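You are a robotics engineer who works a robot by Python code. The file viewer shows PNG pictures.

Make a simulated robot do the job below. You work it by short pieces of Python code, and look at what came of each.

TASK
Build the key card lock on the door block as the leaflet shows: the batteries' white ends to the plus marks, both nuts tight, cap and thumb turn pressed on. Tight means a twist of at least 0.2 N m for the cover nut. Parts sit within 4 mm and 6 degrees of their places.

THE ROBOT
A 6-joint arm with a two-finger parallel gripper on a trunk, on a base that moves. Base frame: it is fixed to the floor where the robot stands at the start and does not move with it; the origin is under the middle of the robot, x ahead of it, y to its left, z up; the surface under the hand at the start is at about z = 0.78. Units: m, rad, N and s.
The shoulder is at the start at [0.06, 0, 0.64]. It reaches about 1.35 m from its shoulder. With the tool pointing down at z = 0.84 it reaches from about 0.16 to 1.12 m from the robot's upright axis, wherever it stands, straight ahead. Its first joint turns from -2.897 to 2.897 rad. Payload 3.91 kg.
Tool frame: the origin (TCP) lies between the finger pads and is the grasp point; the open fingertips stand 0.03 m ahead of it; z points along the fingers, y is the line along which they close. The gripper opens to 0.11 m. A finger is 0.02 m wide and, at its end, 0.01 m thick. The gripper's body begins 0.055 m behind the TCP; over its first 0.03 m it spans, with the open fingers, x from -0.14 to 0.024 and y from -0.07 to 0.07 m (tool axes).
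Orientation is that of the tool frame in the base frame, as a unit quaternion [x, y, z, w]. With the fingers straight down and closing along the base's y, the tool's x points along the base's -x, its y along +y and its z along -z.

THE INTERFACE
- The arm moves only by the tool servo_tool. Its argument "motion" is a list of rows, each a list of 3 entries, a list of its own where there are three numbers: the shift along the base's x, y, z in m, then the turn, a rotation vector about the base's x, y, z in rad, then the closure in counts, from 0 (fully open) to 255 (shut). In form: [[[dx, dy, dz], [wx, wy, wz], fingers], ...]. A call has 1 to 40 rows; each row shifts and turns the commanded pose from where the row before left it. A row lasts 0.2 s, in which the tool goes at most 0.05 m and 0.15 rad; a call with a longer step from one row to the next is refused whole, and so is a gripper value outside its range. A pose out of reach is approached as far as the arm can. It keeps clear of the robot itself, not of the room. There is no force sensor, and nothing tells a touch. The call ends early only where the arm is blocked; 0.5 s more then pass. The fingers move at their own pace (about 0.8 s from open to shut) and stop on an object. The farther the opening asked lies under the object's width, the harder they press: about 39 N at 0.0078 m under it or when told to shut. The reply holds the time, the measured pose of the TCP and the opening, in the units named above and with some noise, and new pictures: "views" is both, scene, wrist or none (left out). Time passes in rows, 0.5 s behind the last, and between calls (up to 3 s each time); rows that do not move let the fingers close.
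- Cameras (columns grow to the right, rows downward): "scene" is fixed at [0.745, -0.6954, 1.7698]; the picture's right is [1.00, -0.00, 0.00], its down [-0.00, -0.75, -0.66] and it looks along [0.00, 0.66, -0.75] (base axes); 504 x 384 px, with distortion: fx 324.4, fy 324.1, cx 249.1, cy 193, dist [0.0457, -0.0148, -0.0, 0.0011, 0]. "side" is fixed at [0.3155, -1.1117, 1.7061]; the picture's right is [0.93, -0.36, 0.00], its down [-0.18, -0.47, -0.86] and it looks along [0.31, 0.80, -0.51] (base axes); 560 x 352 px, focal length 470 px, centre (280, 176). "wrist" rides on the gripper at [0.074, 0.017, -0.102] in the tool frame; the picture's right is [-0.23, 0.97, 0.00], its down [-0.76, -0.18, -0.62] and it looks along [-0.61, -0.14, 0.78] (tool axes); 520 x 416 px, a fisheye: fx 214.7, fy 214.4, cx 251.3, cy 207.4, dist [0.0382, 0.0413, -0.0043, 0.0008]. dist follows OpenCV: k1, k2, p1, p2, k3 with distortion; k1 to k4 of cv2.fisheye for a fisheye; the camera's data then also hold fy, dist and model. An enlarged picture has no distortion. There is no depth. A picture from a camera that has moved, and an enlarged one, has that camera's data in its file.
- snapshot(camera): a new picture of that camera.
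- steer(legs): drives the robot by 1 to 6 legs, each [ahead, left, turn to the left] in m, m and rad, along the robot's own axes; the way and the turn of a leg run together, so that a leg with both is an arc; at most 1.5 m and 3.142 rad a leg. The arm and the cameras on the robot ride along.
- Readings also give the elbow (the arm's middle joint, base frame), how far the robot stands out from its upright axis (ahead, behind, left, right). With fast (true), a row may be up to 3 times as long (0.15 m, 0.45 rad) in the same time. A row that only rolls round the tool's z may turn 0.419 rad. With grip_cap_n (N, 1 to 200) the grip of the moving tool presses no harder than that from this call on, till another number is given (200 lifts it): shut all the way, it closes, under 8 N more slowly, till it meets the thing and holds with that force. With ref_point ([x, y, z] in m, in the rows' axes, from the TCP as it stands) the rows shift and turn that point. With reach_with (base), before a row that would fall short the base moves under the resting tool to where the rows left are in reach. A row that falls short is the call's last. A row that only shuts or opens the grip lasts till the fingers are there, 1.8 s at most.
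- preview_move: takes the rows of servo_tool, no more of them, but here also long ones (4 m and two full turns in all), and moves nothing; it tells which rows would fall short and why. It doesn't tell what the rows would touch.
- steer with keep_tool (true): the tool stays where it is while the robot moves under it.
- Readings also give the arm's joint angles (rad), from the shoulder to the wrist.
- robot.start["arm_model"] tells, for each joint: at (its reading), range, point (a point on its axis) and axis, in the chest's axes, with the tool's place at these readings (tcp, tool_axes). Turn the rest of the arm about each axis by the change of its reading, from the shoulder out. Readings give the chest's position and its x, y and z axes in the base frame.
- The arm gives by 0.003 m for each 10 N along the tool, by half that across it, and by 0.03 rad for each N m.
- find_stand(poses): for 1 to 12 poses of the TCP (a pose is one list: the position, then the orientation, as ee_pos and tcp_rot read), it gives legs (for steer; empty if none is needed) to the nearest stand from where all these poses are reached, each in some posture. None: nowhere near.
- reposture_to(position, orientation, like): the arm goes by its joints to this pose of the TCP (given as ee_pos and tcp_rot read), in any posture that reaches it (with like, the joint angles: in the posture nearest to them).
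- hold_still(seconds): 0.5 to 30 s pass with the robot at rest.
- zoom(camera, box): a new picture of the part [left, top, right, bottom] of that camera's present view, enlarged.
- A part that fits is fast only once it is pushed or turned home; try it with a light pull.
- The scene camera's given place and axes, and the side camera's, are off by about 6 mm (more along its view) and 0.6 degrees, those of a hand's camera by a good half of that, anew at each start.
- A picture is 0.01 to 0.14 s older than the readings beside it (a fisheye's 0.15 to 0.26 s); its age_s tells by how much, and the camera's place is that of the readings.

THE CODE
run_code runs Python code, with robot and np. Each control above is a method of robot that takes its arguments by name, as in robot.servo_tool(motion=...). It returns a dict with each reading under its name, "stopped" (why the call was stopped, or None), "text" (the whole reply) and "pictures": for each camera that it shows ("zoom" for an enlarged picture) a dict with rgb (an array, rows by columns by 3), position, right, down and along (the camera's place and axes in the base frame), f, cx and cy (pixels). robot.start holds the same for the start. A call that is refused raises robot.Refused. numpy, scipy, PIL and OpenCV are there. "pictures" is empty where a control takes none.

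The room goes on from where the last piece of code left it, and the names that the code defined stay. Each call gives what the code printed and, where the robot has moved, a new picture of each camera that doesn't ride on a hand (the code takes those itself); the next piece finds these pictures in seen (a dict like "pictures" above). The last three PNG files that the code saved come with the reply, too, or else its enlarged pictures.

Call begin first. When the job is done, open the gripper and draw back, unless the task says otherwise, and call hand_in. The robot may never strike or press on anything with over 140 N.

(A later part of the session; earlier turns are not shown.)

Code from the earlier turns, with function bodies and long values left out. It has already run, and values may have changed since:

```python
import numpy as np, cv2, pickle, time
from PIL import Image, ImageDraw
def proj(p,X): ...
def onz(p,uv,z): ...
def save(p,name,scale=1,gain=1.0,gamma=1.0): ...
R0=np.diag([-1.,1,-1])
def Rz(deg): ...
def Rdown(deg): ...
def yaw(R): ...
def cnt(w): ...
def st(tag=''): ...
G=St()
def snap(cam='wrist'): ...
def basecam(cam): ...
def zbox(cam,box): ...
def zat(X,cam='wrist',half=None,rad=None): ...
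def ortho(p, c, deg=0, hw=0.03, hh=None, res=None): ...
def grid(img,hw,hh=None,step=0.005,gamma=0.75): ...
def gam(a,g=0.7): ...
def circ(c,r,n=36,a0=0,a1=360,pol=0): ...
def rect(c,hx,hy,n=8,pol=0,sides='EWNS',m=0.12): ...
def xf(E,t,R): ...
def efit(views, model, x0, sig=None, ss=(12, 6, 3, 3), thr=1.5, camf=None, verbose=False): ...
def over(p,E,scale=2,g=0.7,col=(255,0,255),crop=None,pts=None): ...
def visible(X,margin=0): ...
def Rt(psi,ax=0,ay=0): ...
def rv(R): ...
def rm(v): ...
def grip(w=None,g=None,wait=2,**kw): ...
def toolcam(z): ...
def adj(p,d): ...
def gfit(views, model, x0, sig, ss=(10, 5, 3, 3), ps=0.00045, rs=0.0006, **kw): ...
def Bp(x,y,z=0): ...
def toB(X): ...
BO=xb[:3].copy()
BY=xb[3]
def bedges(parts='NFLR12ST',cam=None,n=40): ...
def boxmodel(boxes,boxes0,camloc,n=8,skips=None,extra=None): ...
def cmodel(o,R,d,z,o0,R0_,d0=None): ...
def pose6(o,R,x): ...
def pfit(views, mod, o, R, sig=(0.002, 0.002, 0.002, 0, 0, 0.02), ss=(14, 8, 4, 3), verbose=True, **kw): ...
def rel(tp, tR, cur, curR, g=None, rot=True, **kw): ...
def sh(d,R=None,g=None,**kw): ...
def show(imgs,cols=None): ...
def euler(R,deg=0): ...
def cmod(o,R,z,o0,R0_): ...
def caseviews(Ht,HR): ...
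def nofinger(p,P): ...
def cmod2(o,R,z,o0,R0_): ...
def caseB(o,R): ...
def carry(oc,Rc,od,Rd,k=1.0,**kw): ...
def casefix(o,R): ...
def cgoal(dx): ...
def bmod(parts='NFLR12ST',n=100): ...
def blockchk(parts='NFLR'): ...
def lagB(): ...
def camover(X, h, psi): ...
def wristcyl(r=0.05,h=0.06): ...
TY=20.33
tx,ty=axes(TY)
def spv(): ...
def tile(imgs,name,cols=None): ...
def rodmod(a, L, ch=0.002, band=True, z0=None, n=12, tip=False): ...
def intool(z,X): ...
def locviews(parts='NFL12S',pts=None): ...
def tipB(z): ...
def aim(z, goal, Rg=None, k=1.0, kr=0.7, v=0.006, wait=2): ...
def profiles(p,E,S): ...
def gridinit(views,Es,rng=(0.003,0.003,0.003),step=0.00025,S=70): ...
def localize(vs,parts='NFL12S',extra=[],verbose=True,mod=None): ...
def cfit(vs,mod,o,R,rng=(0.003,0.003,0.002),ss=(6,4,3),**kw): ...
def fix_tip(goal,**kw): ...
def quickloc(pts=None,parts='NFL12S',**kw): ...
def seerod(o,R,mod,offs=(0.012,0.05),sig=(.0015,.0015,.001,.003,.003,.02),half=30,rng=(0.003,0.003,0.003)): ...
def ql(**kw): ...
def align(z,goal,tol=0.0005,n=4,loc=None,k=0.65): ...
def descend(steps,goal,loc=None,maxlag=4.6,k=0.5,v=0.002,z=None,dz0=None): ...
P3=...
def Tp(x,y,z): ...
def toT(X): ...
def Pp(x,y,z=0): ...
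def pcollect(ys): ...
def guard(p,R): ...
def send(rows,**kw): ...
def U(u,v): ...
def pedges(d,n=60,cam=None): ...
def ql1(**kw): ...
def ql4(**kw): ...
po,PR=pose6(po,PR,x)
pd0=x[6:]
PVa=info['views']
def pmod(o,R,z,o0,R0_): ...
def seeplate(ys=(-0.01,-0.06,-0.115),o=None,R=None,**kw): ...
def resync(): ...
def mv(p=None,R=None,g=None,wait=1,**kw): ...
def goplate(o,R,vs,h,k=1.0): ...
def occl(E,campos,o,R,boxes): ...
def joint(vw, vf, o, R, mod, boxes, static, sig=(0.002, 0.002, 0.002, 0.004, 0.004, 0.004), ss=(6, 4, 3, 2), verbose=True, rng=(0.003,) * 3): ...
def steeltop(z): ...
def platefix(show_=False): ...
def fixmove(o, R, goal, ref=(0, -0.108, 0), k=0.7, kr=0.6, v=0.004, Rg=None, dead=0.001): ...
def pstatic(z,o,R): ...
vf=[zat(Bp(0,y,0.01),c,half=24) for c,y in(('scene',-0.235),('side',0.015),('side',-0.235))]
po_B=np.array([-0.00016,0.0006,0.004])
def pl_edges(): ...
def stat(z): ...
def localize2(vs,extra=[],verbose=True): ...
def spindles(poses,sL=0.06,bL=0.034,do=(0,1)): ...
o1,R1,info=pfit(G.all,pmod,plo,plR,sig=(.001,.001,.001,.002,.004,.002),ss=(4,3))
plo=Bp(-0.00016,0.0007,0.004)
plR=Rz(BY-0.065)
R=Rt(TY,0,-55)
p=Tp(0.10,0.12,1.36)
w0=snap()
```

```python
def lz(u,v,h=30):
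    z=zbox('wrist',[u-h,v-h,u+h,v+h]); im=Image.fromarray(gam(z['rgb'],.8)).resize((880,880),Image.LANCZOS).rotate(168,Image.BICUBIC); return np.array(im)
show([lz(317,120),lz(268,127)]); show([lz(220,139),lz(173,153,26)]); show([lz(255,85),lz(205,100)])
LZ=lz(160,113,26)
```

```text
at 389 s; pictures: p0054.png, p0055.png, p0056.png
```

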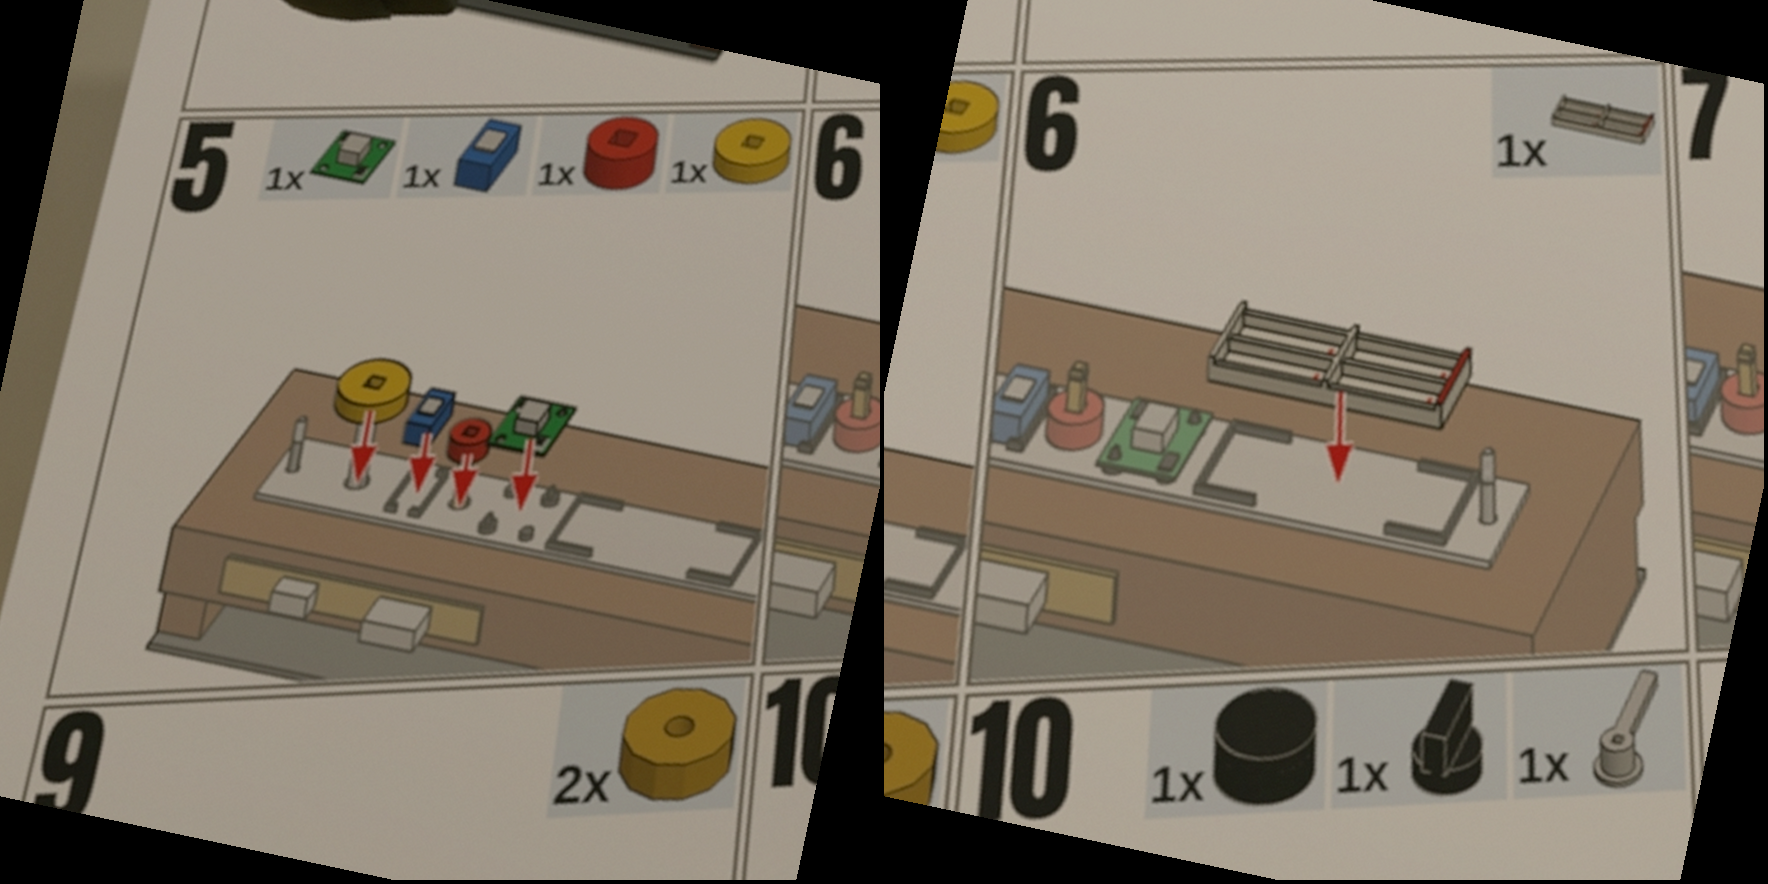

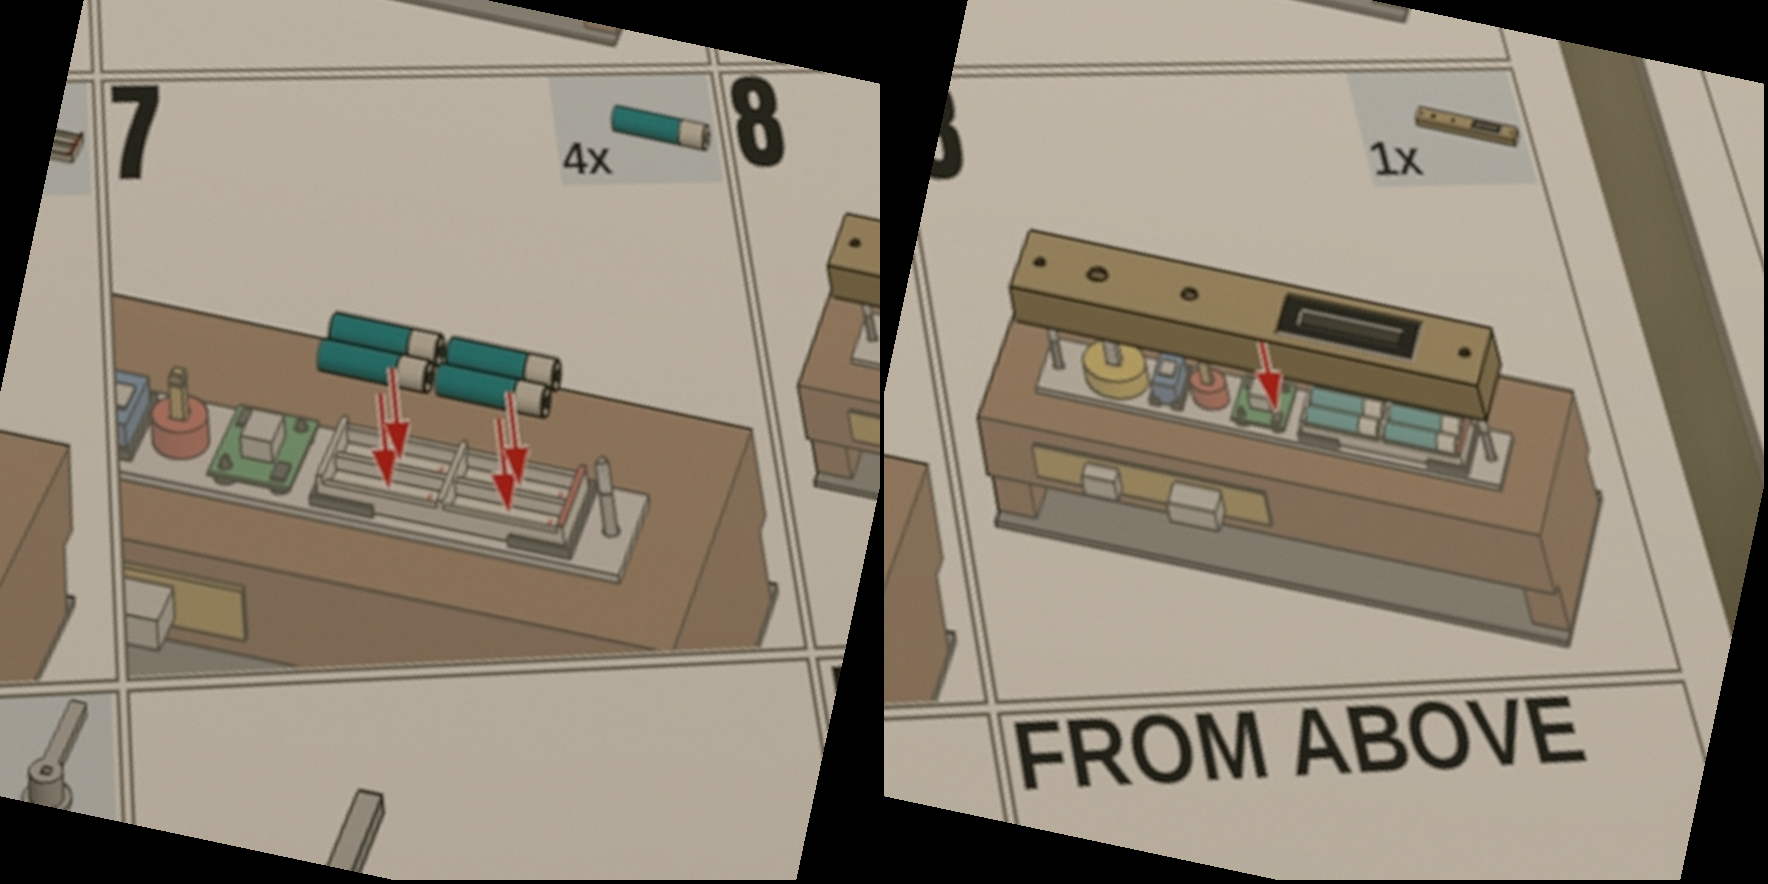

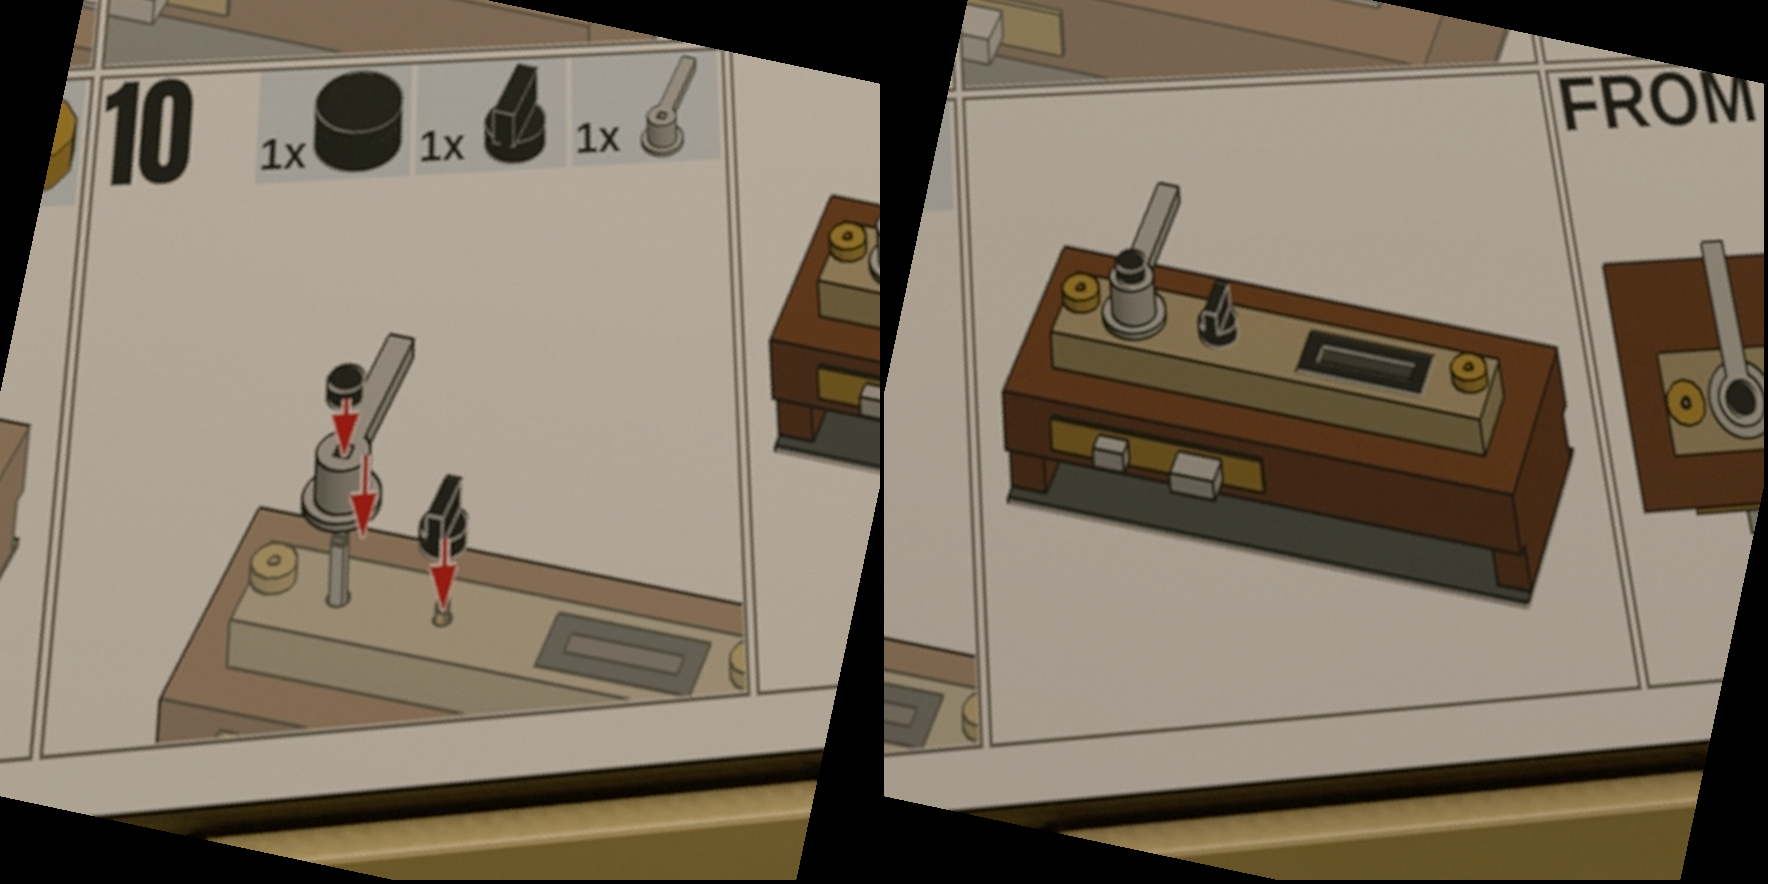

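```python
sc=basecam('scene'); GB=onz(sc,(263,280),0.787); MO=onz(sc,(288,306),0.795); print(GB,toT(GB),MO,toT(MO))
mv(Tp(0.0,0.0,1.15),TY,w=0.14); mv(camover(GB,0.19,TY)+[0,0,0],TY,wait=2)
GV=[zat(GB,rad=0.033)]; MV=[zat(MO,rad=0.03)]
mv(camover(MO,0.19,TY),TY,wait=2); GV.append(zat(GB,rad=0.033)); MV.append(zat(MO,rad=0.03))
mv((GB+MO)/2+[0,0,0.11]-0.06*tx,TY,wait=2); GV.append(zat(GB,rad=0.033)); MV.append(zat(MO,rad=0.03))
show([grid(ortho(GV[0],GB*[1,1,0]+[0,0,0.785],TY,0.03)[0],0.03),grid(ortho(MV[1],MO*[1,1,0]+[0,0,0.798],TY,0.03)[0],0.03)])
show([gam(z['rgb']) for z in GV+MV],3)
```

```text
[ 0.7765 -0.2066  0.787 ] [-0.0049 -0.1758  0.787 ] [ 0.8505 -0.2957  0.795 ] [ 0.0335 -0.2851  0.795 ]
mv: off by [-1.6 -2.8 -3.1] - resync
at 400 s; pictures: scene, side, p0057.png, p0058.png
```

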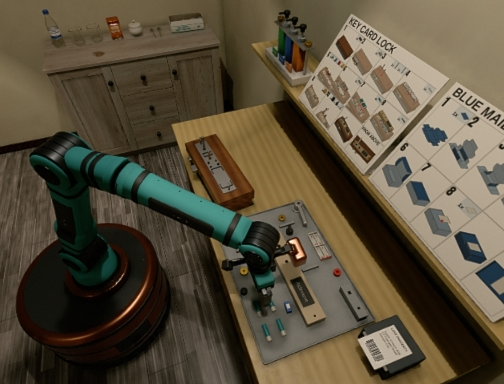

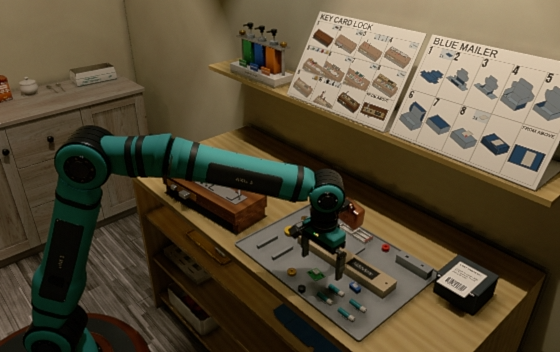

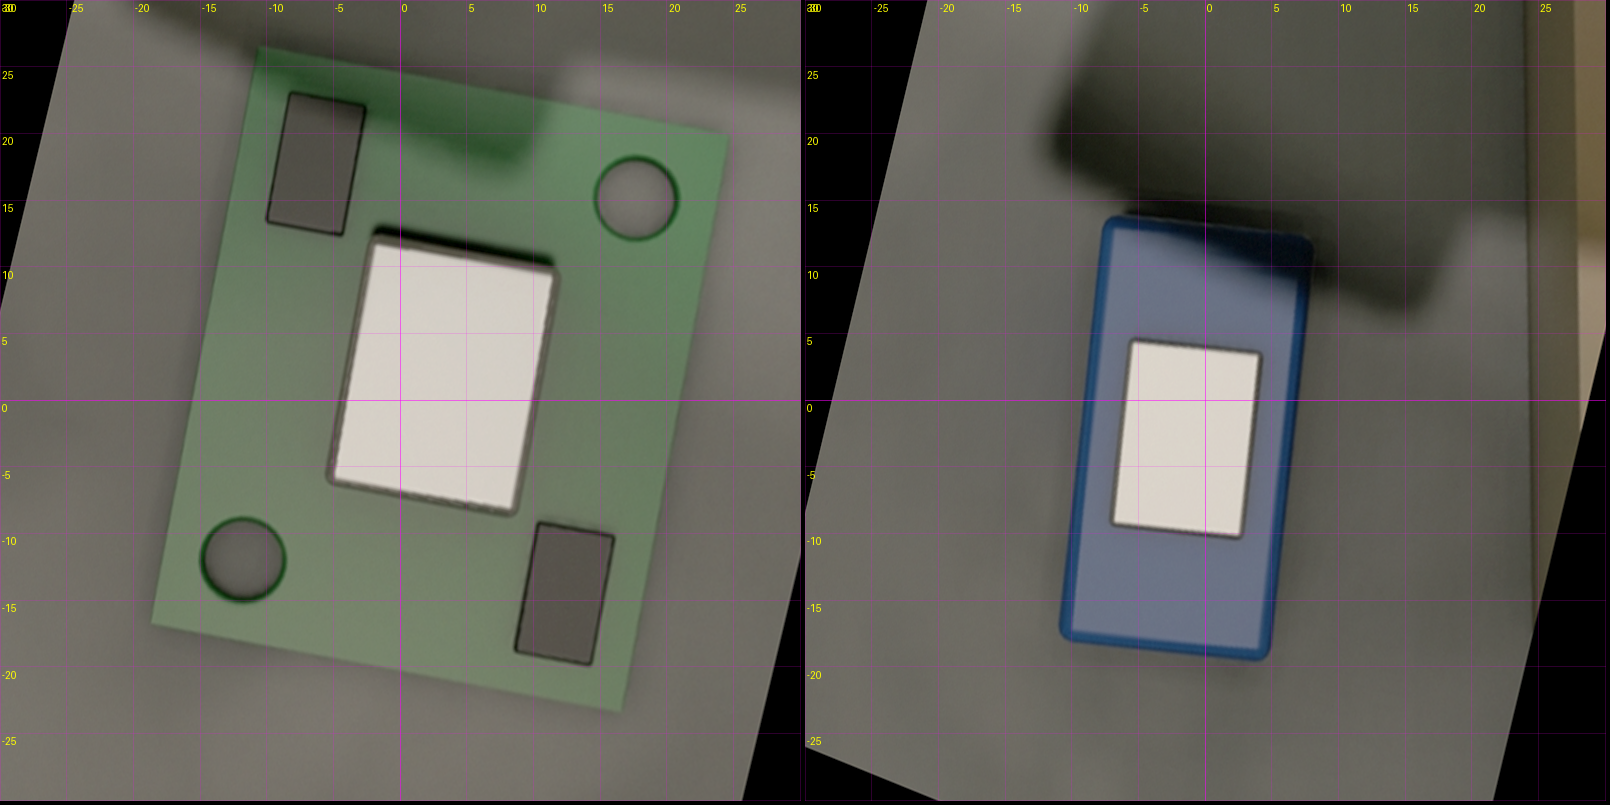

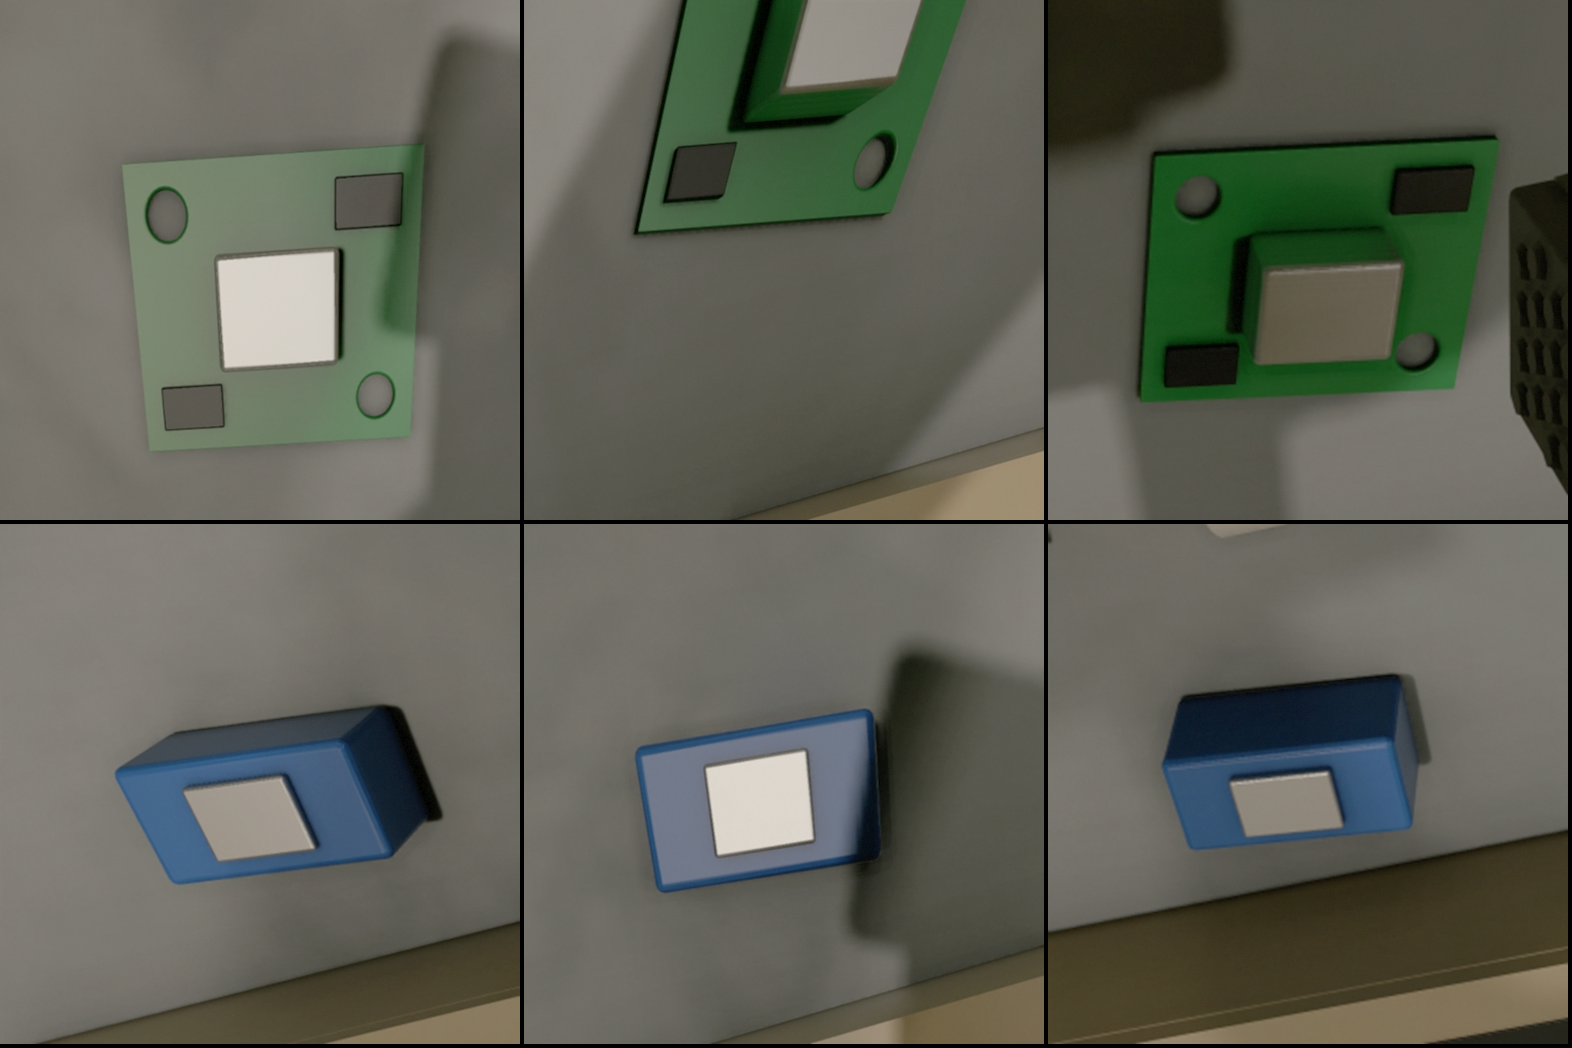

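```python
def gb_edges(d,cl):
    # origin: centre of the board's top face
    hx,hy,rh,cx,cy,ch=d[:6]
    bx_=[([-cx,-cy,0],[cx,cy,ch])]; b0=[([-0.009,-0.007,0],[0.009,0.007,0.01])]
    ex=np.vstack([rect([0,0,0],hx,hy,12),circ([-0.016,0.012,0],rh,18),circ([0.016,-0.012,0],rh,18)])
    ex0=np.vstack([rect([0,0,0],0.022,0.018,12),circ([-0.016,0.012,0],0.0032,18),circ([0.016,-0.012,0],0.0032,18)])
    return boxmodel(bx_,b0,cl,8,[('z',)],(ex,ex0))
gd0=np.array([22,18,3.2,9,7,10])/1000
go_=GB*[1,1,0]+[0,0,0.7848]+0.003*tx+0.0016*ty; gR=Rz(TY-100.6)
def multifit(views,edges,d0,o,R,dsig,rng=0.002,ss=(8,5,3,3),sigp=(.001,.001,.001,0,0,.02),rngz=None):
    va=[]
    for g in sorted({z['gid'] for z in views}):
        vs=[z for z in views if z['gid']==g]
        t=-gridinit(vs,[xf(edges(d0,(z['position']-o)@R),o,R) for z in vs],rng=(rng,rng,rng/2 if rngz is None else rngz)); va+=[adj(z,t) for z in vs]; print('  t',t*1000)
    x,info=gfit(va,lambda x,k:xf(edges(x[6:],(va[k]['position']-o)@R),*pose6(o,R,x)),np.r_[np.zeros(6),d0],np.r_[sigp,dsig],ss=ss,verbose=True)
    o,R=pose6(o,R,x); print(o,euler(R,TY),np.round(x[6:]*1000,2),np.round(info['sd'][6:]*1000,2))
    return o,R,x[6:],[over(z,xf(edges(x[6:],(z['position']-o)@R),o,R),0.85) for z in info['views']]
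go_,gR,gd0,i1=multifit(GV,gb_edges,gd0,go_,gR,[.0003,.0003,.0002,.0003,.0003,.002])
def mo_edges(d,cl):
    hx,hy,h,lx,ly,lh=d
    return boxmodel([([-hx,-hy,-h],[hx,hy,0]),([-lx,-ly,0],[lx,ly,lh])],[([-.016,-.008,-.016],[.016,.008,0]),([-.007,-.005,0],[.007,.005,.001])],cl,10,[(),('z',)])
md0=np.array([16,8,16,7,5,1])/1000
mo_=MO*[1,1,0]+[0,0,0.799]-0.0015*tx-0.003*ty; mR=Rz(TY-96)
mo_,mR,md0,i2=multifit(MV,mo_edges,md0,mo_,mR,[.0003,.0003,.002,.0003,.0003,.001],ss=(12,8,5,3))
show(i1+i2,3)
```

```text
t [-0.   -0.    0.25]
  t [ 1. -0. -1.]
  t [ 1. -0. -1.]
fit inl 215/266/324 med 0.25 px
[ 0.7787 -0.2041  0.7849] [  -0.    -0.  -100.6] [22.08 18.02  3.15  9.02  6.42 10.63] [0.04 0.03 0.03 0.04 0.04 0.11]
  t [-1. -0.  1.]
  t [-0.   -0.25  0.5 ]
  t [-1.5 -0.   1. ]
fit inl 149/208/210 med 0.52 px
[ 0.8504 -0.2993  0.7989] [ -0.    -0.   -96.04] [15.85  7.91 16.2   6.84  4.71  1.58] [0.06 0.04 0.13 0.05 0.04 0.1 ]
at 400 s; pictures: p0059.png
```

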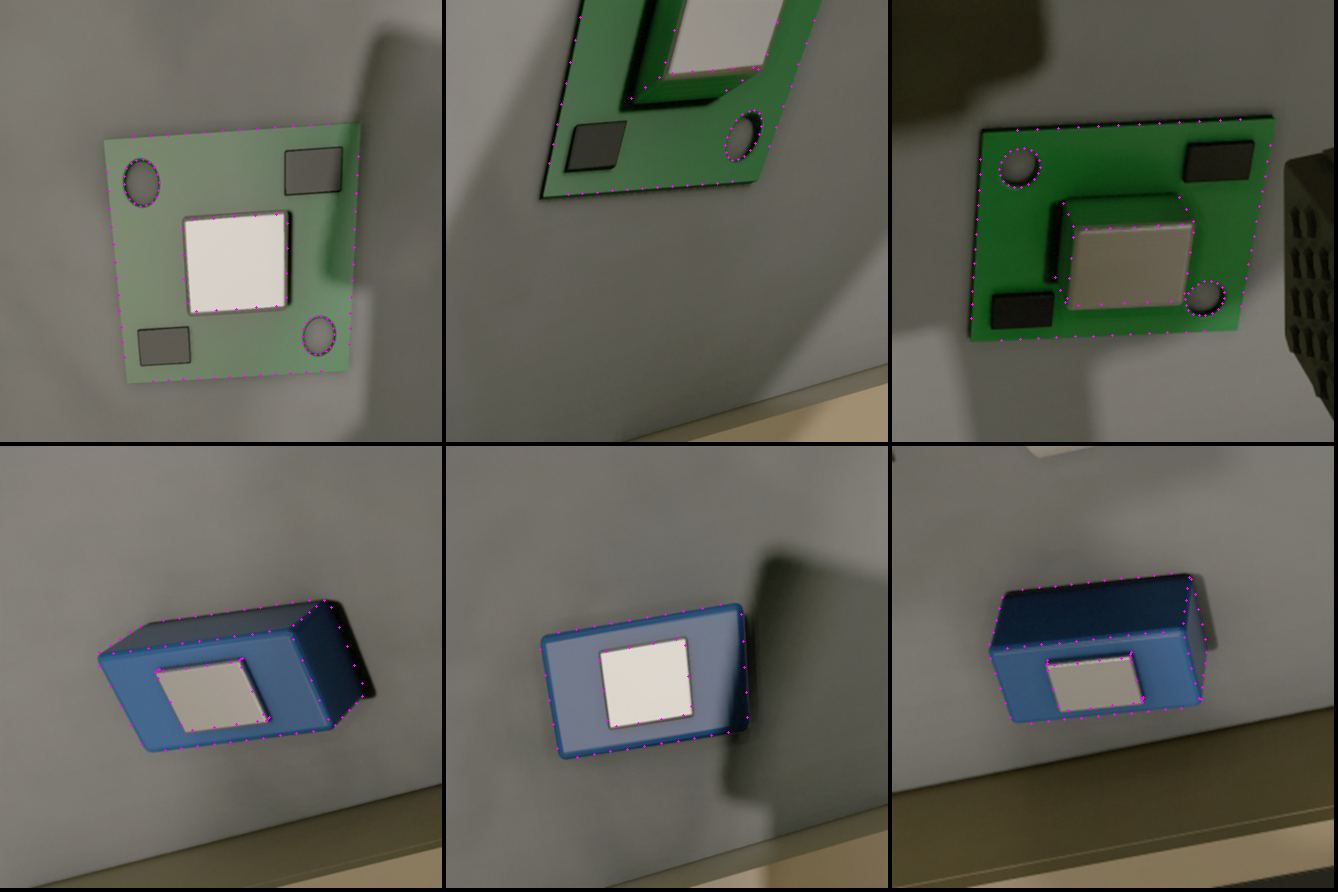

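```python
def pegs(d,cam):
    hs,r1,r2,rp,hp,yc=d
    E=[circ([-0.016,yc+0.012,hs],r1,20),circ([0.016,yc-0.012,hs],r1,20),circ([0.016,yc+0.012,hs],r2,20),circ([-0.016,yc-0.012,hs],r2,20)]
    for c in([-0.016,yc+0.012,0],[0.016,yc-0.012,0]): E+=[circ([c[0],c[1],hp],0.0008,8)]
    return np.vstack(E)
vs=[PVa[i] for i in(2,5,9)]
x,info=efit(vs,lambda x,k:xf(pegs(x,0),po,PR),np.array([4,4.7,3.9,2.2,12,-101])/1000,[.002,.0003,.0003,0,.002,.0005],ss=(10,6,3),verbose=True); print(x*1000)
ims=[over(z,xf(pegs(x,0),po,PR),1,g=.45) for z in vs]
lib11=r'''
def mk(edges,d): return lambda o,R,z,o0,R0_: xf(edges(d,(z['position']-o0)@R0_),o,R)
def see(mod,o,R,pts=((0,0,0),),rad=0.03,rng=(0.003,0.003,0.002),sig=(.002,.002,.001,0,0,.02),verbose=True,**kw):
    vs=[zat(o+R@np.array(q,float),rad=rad) for q in pts]
    o,R,info=cfit(vs,mod,o,R,rng=rng,sig=sig,verbose=verbose,**kw); return o,R,vs
def approach(mod,o,R,gp,gyaw,w,hs=(0.04,0.0),tol=(0.0012,0.0007),**kw):
    # gp: TCP place in the part's frame, gyaw: the tool's yaw in the part's frame
    gp=np.array(gp,float); tR=lambda R:Rdown(np.degrees(np.arctan2(R[1,0],R[0,0]))+gyaw)
    mv(o+R@gp+[0,0,hs[0]],tR(R),g=cnt(w),wait=2,v=0.03)
    o,R,vs=see(mod,o,R,**kw)
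    def step(h,k):
        t=o+R@gp+[0,0,h]; d=t-vs[0]['tp']; d[:2]*=k; e=rv(tR(R)@vs[0]['tRe'].T); e=np.where(np.abs(e)<0.004,0,e)*0.8
        sh(d,rm(e),v=0.008,wait=2)
    def err(): 
        e=(vs[0]['tp']-(o+R@gp))@vs[0]['tRe']; print('   grasp err (tool axes)',np.round(e*1000,2),'yaw',round(float(np.degrees(rv(vs[0]['tRe']@tR(R).T)[2])),2)); return e
    e=err()
    for h in hs[1:]:
        step(h,0.85); o,R,vs=see(mod,o,R,**kw); e=err()
    for i in range(3):
        if abs(e[0])<tol[0] and abs(e[1])<tol[1] and abs(e[2]+hs[-1])<0.001: break
        step(hs[-1],0.6); o,R,vs=see(mod,o,R,**kw); e=err()
    return o,R,vs,e
def inhand(mod,Ht,HR,pts=((0,0,0),),rad=0.03,sig=(.001,.001,.0005,.004,.01,.01),rng=(0.0015,0.0015,0.0005),**kw):
    b=basecam('wrist'); vs=[toolcam(zat(b['tp']+b['tRe']@(Ht+HR@np.array(q,float)),rad=rad)) for q in pts]
    o,R,info=cfit(vs,mod,Ht,HR,rng=rng,sig=sig,**kw); print('   in hand',np.round(o*1000,2),'turned',np.round(np.degrees(rv(R@HR.T)),2))
    return o,R,[over(z,mod(o,R,z,o,R),1) for z in vs]
'''
open('lib11.py','w').write(lib11); exec(lib11)
gd0=np.array([22.05,18.02,3.17,9,6.8,10.5])/1000; gm=mk(gb_edges,gd0)
mv(go_+[0,0,0.12],TY-100.6,w=0.14,g=cnt(0.024))
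o,R,vs,e=approach(gm,go_,gR,(0,0,0.0325),0,0.024,hs=(0.035,0.012,0.0))
show(ims+[over(vs[0],gm(o,R,vs[0],o,R),1)],2)
```

```text
fit inl 181/257/288 med 0.58 px
[   3.756     4.9535    3.9764    2.2      11.8671 -100.9328]
  fit 67/98/111 med 0.52  shift mm [-0.03  0.07 -0.01] rot deg [0.   0.   0.06] sd [0.03 0.08 0.18]
   grasp err (tool axes) [  1.57   1.58 -35.45] yaw -0.1
  fit 54/87/111 med 0.56  shift mm [0.04 0.13 0.2 ] rot deg [0.   0.   0.02] sd [0.04 0.08 0.17]
   grasp err (tool axes) [ -0.48   0.57 -12.7 ] yaw -0.17
  fit 54/79/111 med 0.55  shift mm [ 0.06  0.01 -0.04] rot deg [0.  0.  0.1] sd [0.04 0.09 0.16]
   grasp err (tool axes) [ 1.46 -0.92  1.46] yaw -0.25
  fit 52/75/111 med 0.67  shift mm [0.03 0.06 0.05] rot deg [ 0.    0.   -0.03] sd [0.04 0.09 0.18]
   grasp err (tool axes) [1.02 0.47 0.13] yaw -0.16
at 408 s; pictures: scene, side, p0060.png
```

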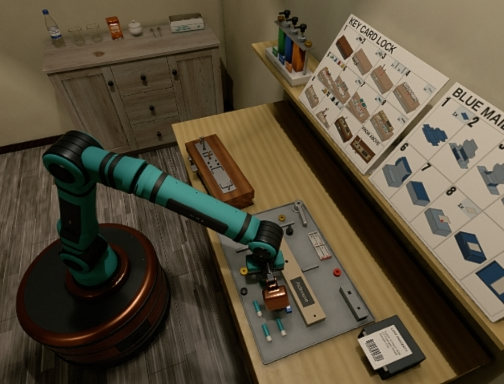

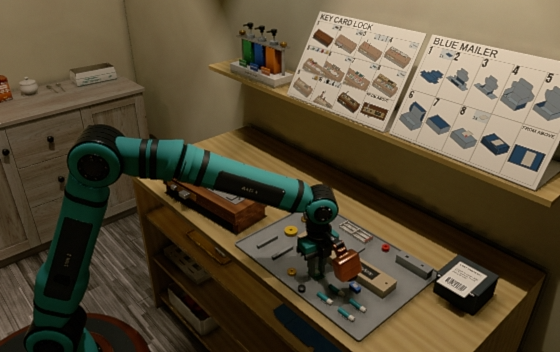

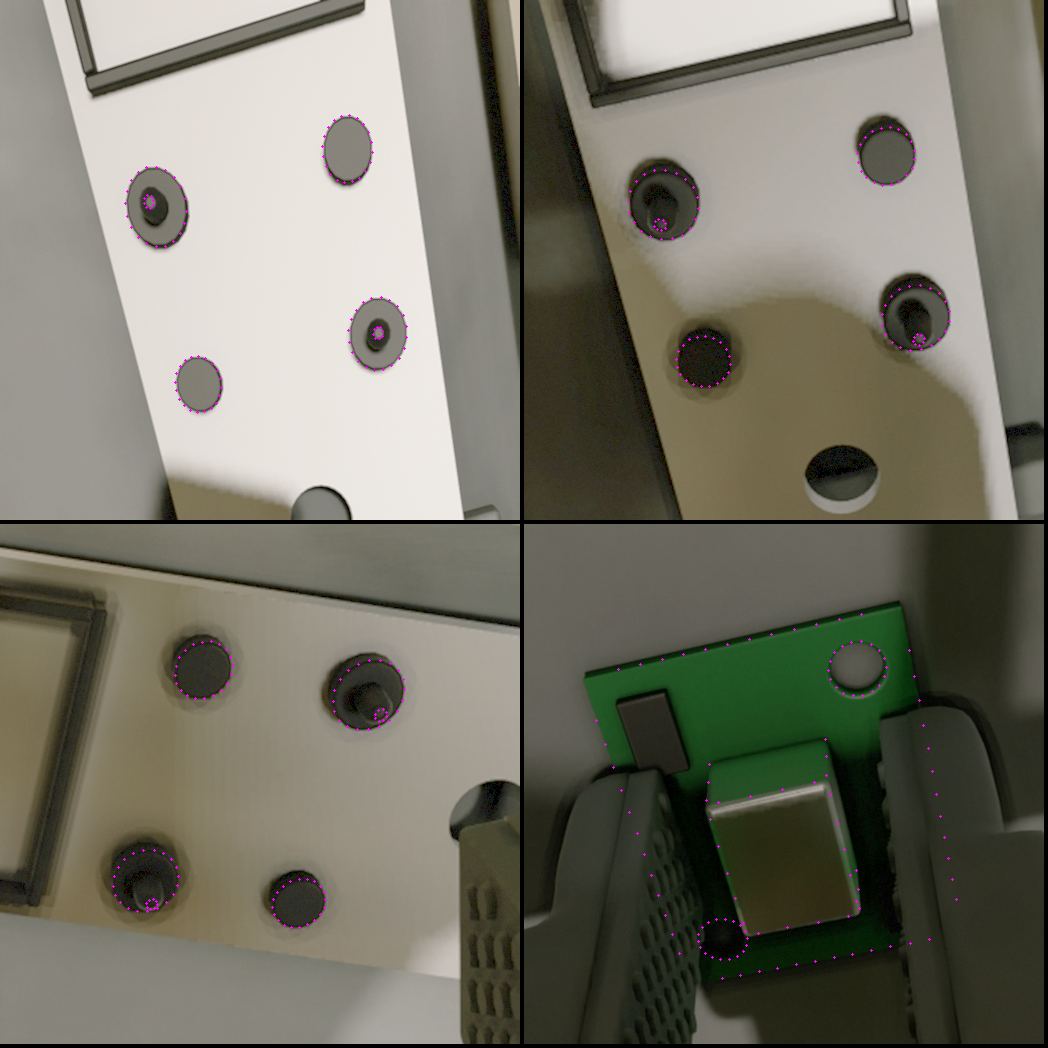

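```python
def pickup(o,R,z,cap=20,lift=0.04):
    Ht=intool(z,o); HR=z['tRe'].T@R
    grip(g=255,grip_cap_n=cap,wait=3); print('gripped w',G.w)
    sh([0,0,0.008],v=0.004,wait=0); sh([0,0,lift-0.008],v=0.015,wait=1); print('lifted w',G.w); return Ht,HR
Ht,HR=pickup(o,R,vs[0]); Ht[1]=0
Ht,HR,im=inhand(gm,Ht,HR)
def Lp(x,y,z): return plo+plR@np.array([x,y,z],float)
def toL(X): return (np.array(X)-plo)@plR
def toblock(goal,Rg,clear=0.035,via=True):
    # carry the held thing (origin Ht, axes HR) to clear above goal (world)
    tR=Rg@HR.T; tR=Rdown(yaw(tR)); p=np.array(goal)-tR@Ht+[0,0,clear]
    resync(); zs=BO[2]+0.072+0.03+0.05
    if via: mv([G.pos[0],G.pos[1],zs],v=0.04); 
    a=yaw(G.cR); b=yaw(tR)
    mid=np.array([(G.pos[0]+p[0])/2,(G.pos[1]+p[1])/2,zs]); mv(mid,(a+b)/2,w=0.14); mv([p[0],p[1],zs],tR,w=0.14); mv(p,tR,v=0.02,wait=2)
toblock(Lp(0,-0.101,0.0056),plR,clear=0.03)
w0=snap(); show(im+[gam(w0['rgb'])])
```

```text
gripped w 0.0133
lifted w 0.0133
  fit 38/43/111 med 0.19  shift mm [ 0.09 -0.05  0.17] rot deg [-0.    0.74  0.22] sd [0.13 0.07 0.25]
   in hand [-1.54 -0.05 32.79] turned [-0.    0.74  0.22]
at 421 s; pictures: scene, side, p0061.png
```

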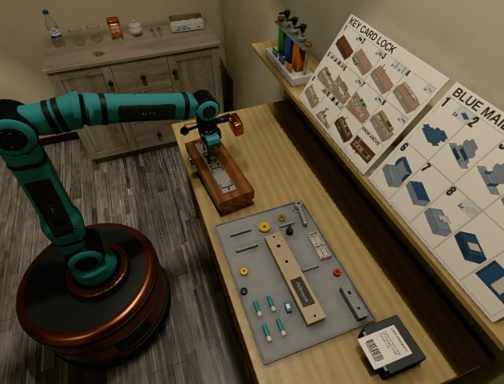

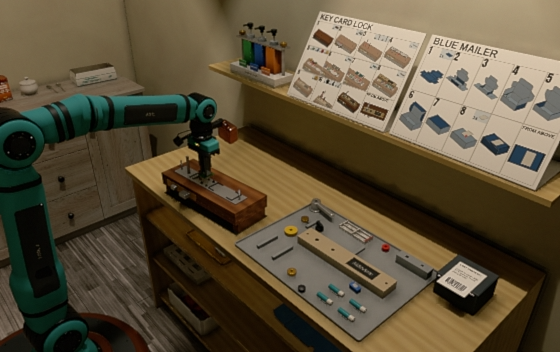

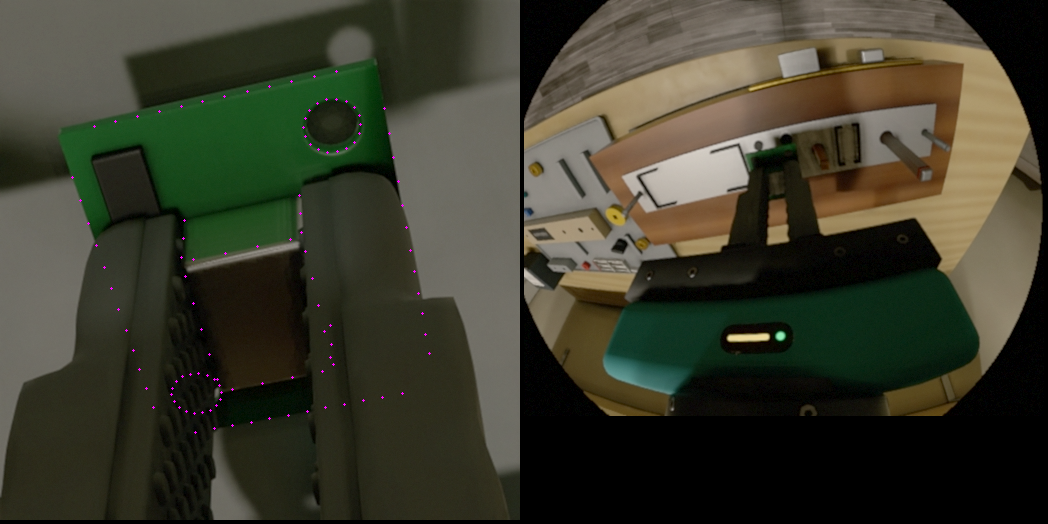

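```python
CAND=[((0,0.045,0.004),30),((0,-0.258,0.004),30),((-0.06,0.082,0),30),((-0.06,-0.298,0),30),((0.085,0.082,0),30),((0.085,-0.298,0),30),((-0.045,-0.03,0),36),((-0.045,-0.19,0),36),((0.085,-0.03,0),30),((0.085,-0.19,0),30),((0.026,-0.1,0.004),30),((-0.026,-0.1,0.004),30)]
def locB(nmax=6,verbose=False,cand=None,extra=[],ret=False):
    pts=[]
    for q,h in (cand or CAND):
        X=Bp(*q); u,v=proj(basecam('wrist'),X)[0]
        if visible(X) and np.hypot(u-251,v-207)<215 and nofinger(basecam('wrist'),X[None])[0]: pts.append((q,h))
    vs,ex=localize(locviews(pts=pts[:nmax]),mod=stat,verbose=verbose,extra=extra); G.lv=vs
    return (vs,ex) if ret else vs[0]
def heldpose(z): return z['tp']+z['tRe']@Ht, z['tRe']@HR
def report(z,goal,Rg):
    o,R=heldpose(z); e=(o-goal)@Rz(BY); print('   part-goal',np.round(e*1000,2),'rot',np.round(np.degrees(rv(R@Rg.T))@Rz(BY),2),'lag',round((z['tp']-G.cp)[2]*1000,1)); return e
def hover(goal,Rg,h,z=None,tol=0.0005,n=4,loc=None,rtol=0.006,zt=0.001):
    loc=loc or locB
    z=z or loc(verbose=True); e=report(z,goal,Rg)
    for i in range(n):
        o,R=heldpose(z); er=rv(Rg@R.T)
        if np.abs(e[:2]).max()<tol and abs(e[2]-h)<zt and abs(er[2])<rtol: break
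        er=np.where(np.abs(er)<0.005,0,er)*0.7; dR=rm(er); d=goal+[0,0,h]-o; d[:2]*=(0.85 if i==0 else 0.6)
        if i>0: d[2]*=0.6
        sh(d+dR@(z['tp']-o)-(z['tp']-o),dR,v=0.006,wait=2); z=loc(); e=report(z,goal,Rg)
    return z
def sink(goal,Rg,z,steps,maxlag=2.2,loc=None,k=0.5,v=0.0015):
    loc=loc or locB; l0=(z['tp']-G.cp)[2]
    for d in steps:
        o,R=heldpose(z); e=(goal-o)*[k,k,0]
        sh(e+[0,0,-d],v=v,wait=1); z=loc(); report(z,goal,Rg)
        if ((z['tp']-G.cp)[2]-l0)*1000>maxlag: print('   stopped: lag'); break
    return z
Ht=np.array([-0.0013,0,0.0326]); HR=rm([0,0,rv(HR@R0)[2]])@R0
goal=Lp(0,-0.101,0.0056)
z=hover(goal,plR,0.0105)
show([over(v,stat(v),0.7) for v in G.lv]+[gam(zat(goal,half=30)['rgb'])[::2,::2],gam(zat(goal,'side',half=15)['rgb'])[:,100:464]],4)
```

```text
loc 522/544 med 0.23 corr [-0.01  0.54 -0.18 -1.   -0.19  0.59] tool in B [ -4.05 -99.49  72.31] [-0.16 -0.14 -0.47]
   part-goal [-2.4   0.71 30.11] rot [-0.16 -0.14 -0.46] lag 1.9
   part-goal [-0.46  0.64 10.83] rot [-0.21 -0.11  0.05] lag 2.3
   part-goal [-0.14 -0.83 10.42] rot [-0.2  -0.09  0.03] lag 2.0
   part-goal [ 0.08 -0.13 11.2 ] rot [-0.21 -0.07  0.05] lag 2.8
at 424 s; pictures: scene, side, p0062.png
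```

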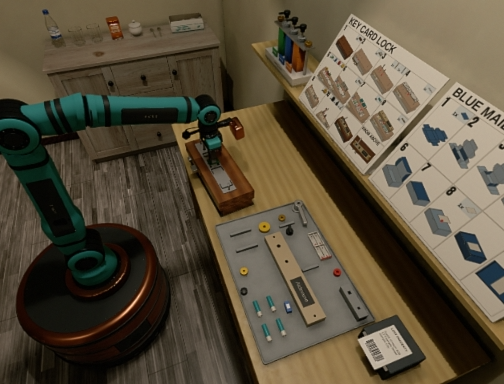

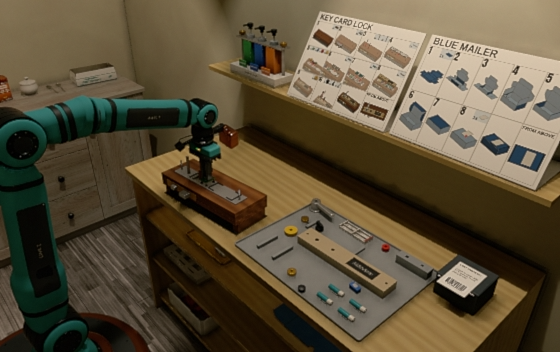

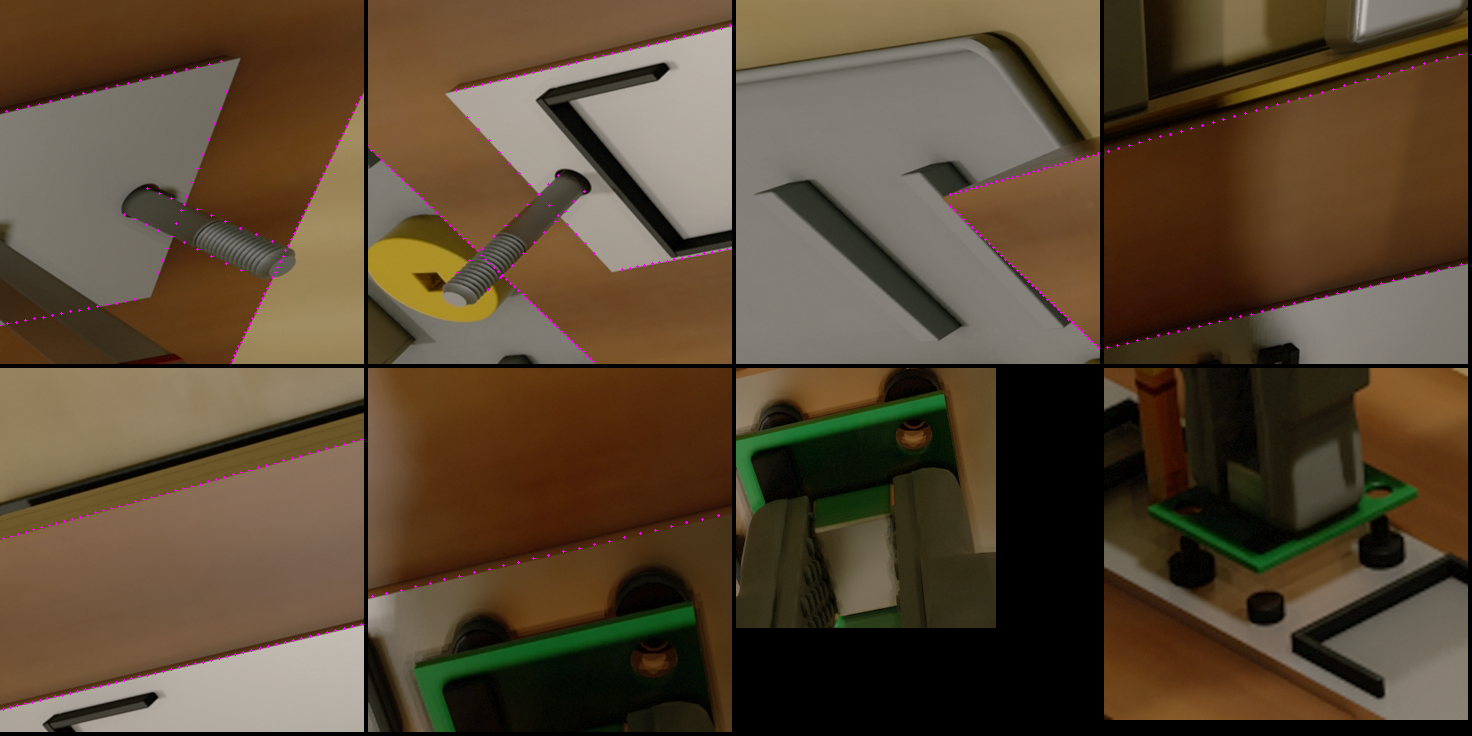

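```python
z=sink(goal,plR,z,[0.006,0.004,0.002,0.0012])
def release(w,up=0.04,relieve=0.0):
    if relieve: sh([0,0,relieve],wait=0)
    grip(w,wait=2); sh([0,0,0.01],v=0.004,wait=0); sh([0,0,up-0.01],v=0.015,wait=2)
o,R=heldpose(z)
if abs((o-goal)[2])<0.0012:
    release(0.023,relieve=0.0005)
    vs,ex=locB(ret=True,extra=[zat(goal,rad=0.033)])
    o,R,info=cfit(ex,gm,goal,plR,rng=(.002,.002,.001),sig=(.001,.001,.001,.02,.02,.03)); print('placed',np.round(toL(o)*1000,2),euler(R,BY))
    show([over(ex[0],gm(o,R,ex[0],o,R),1),gam(zat(goal,'side',half=15)['rgb'])])
```

```text
part-goal [-0.34 -0.48  5.56] rot [-0.19 -0.04  0.04] lag 3.1
   part-goal [0.78 0.44 0.96] rot [-0.2  -0.01  0.05] lag 2.5
   part-goal [0.39 0.28 0.3 ] rot [-0.15 -0.19  0.06] lag 3.9
   part-goal [-0.04 -0.2   0.25] rot [-0.18 -0.35  0.08] lag 5.0
   stopped: lag
  fit 75/91/111 med 0.35  shift mm [ 0.08 -0.05 -0.38] rot deg [-0.4  -0.19  0.1 ] sd [0.11 0.03 0.24]
placed [  -0.4  -101.42    5.47] [-0.44  0.01  0.04]
at 433 s; pictures: scene, side, p0063.png
```

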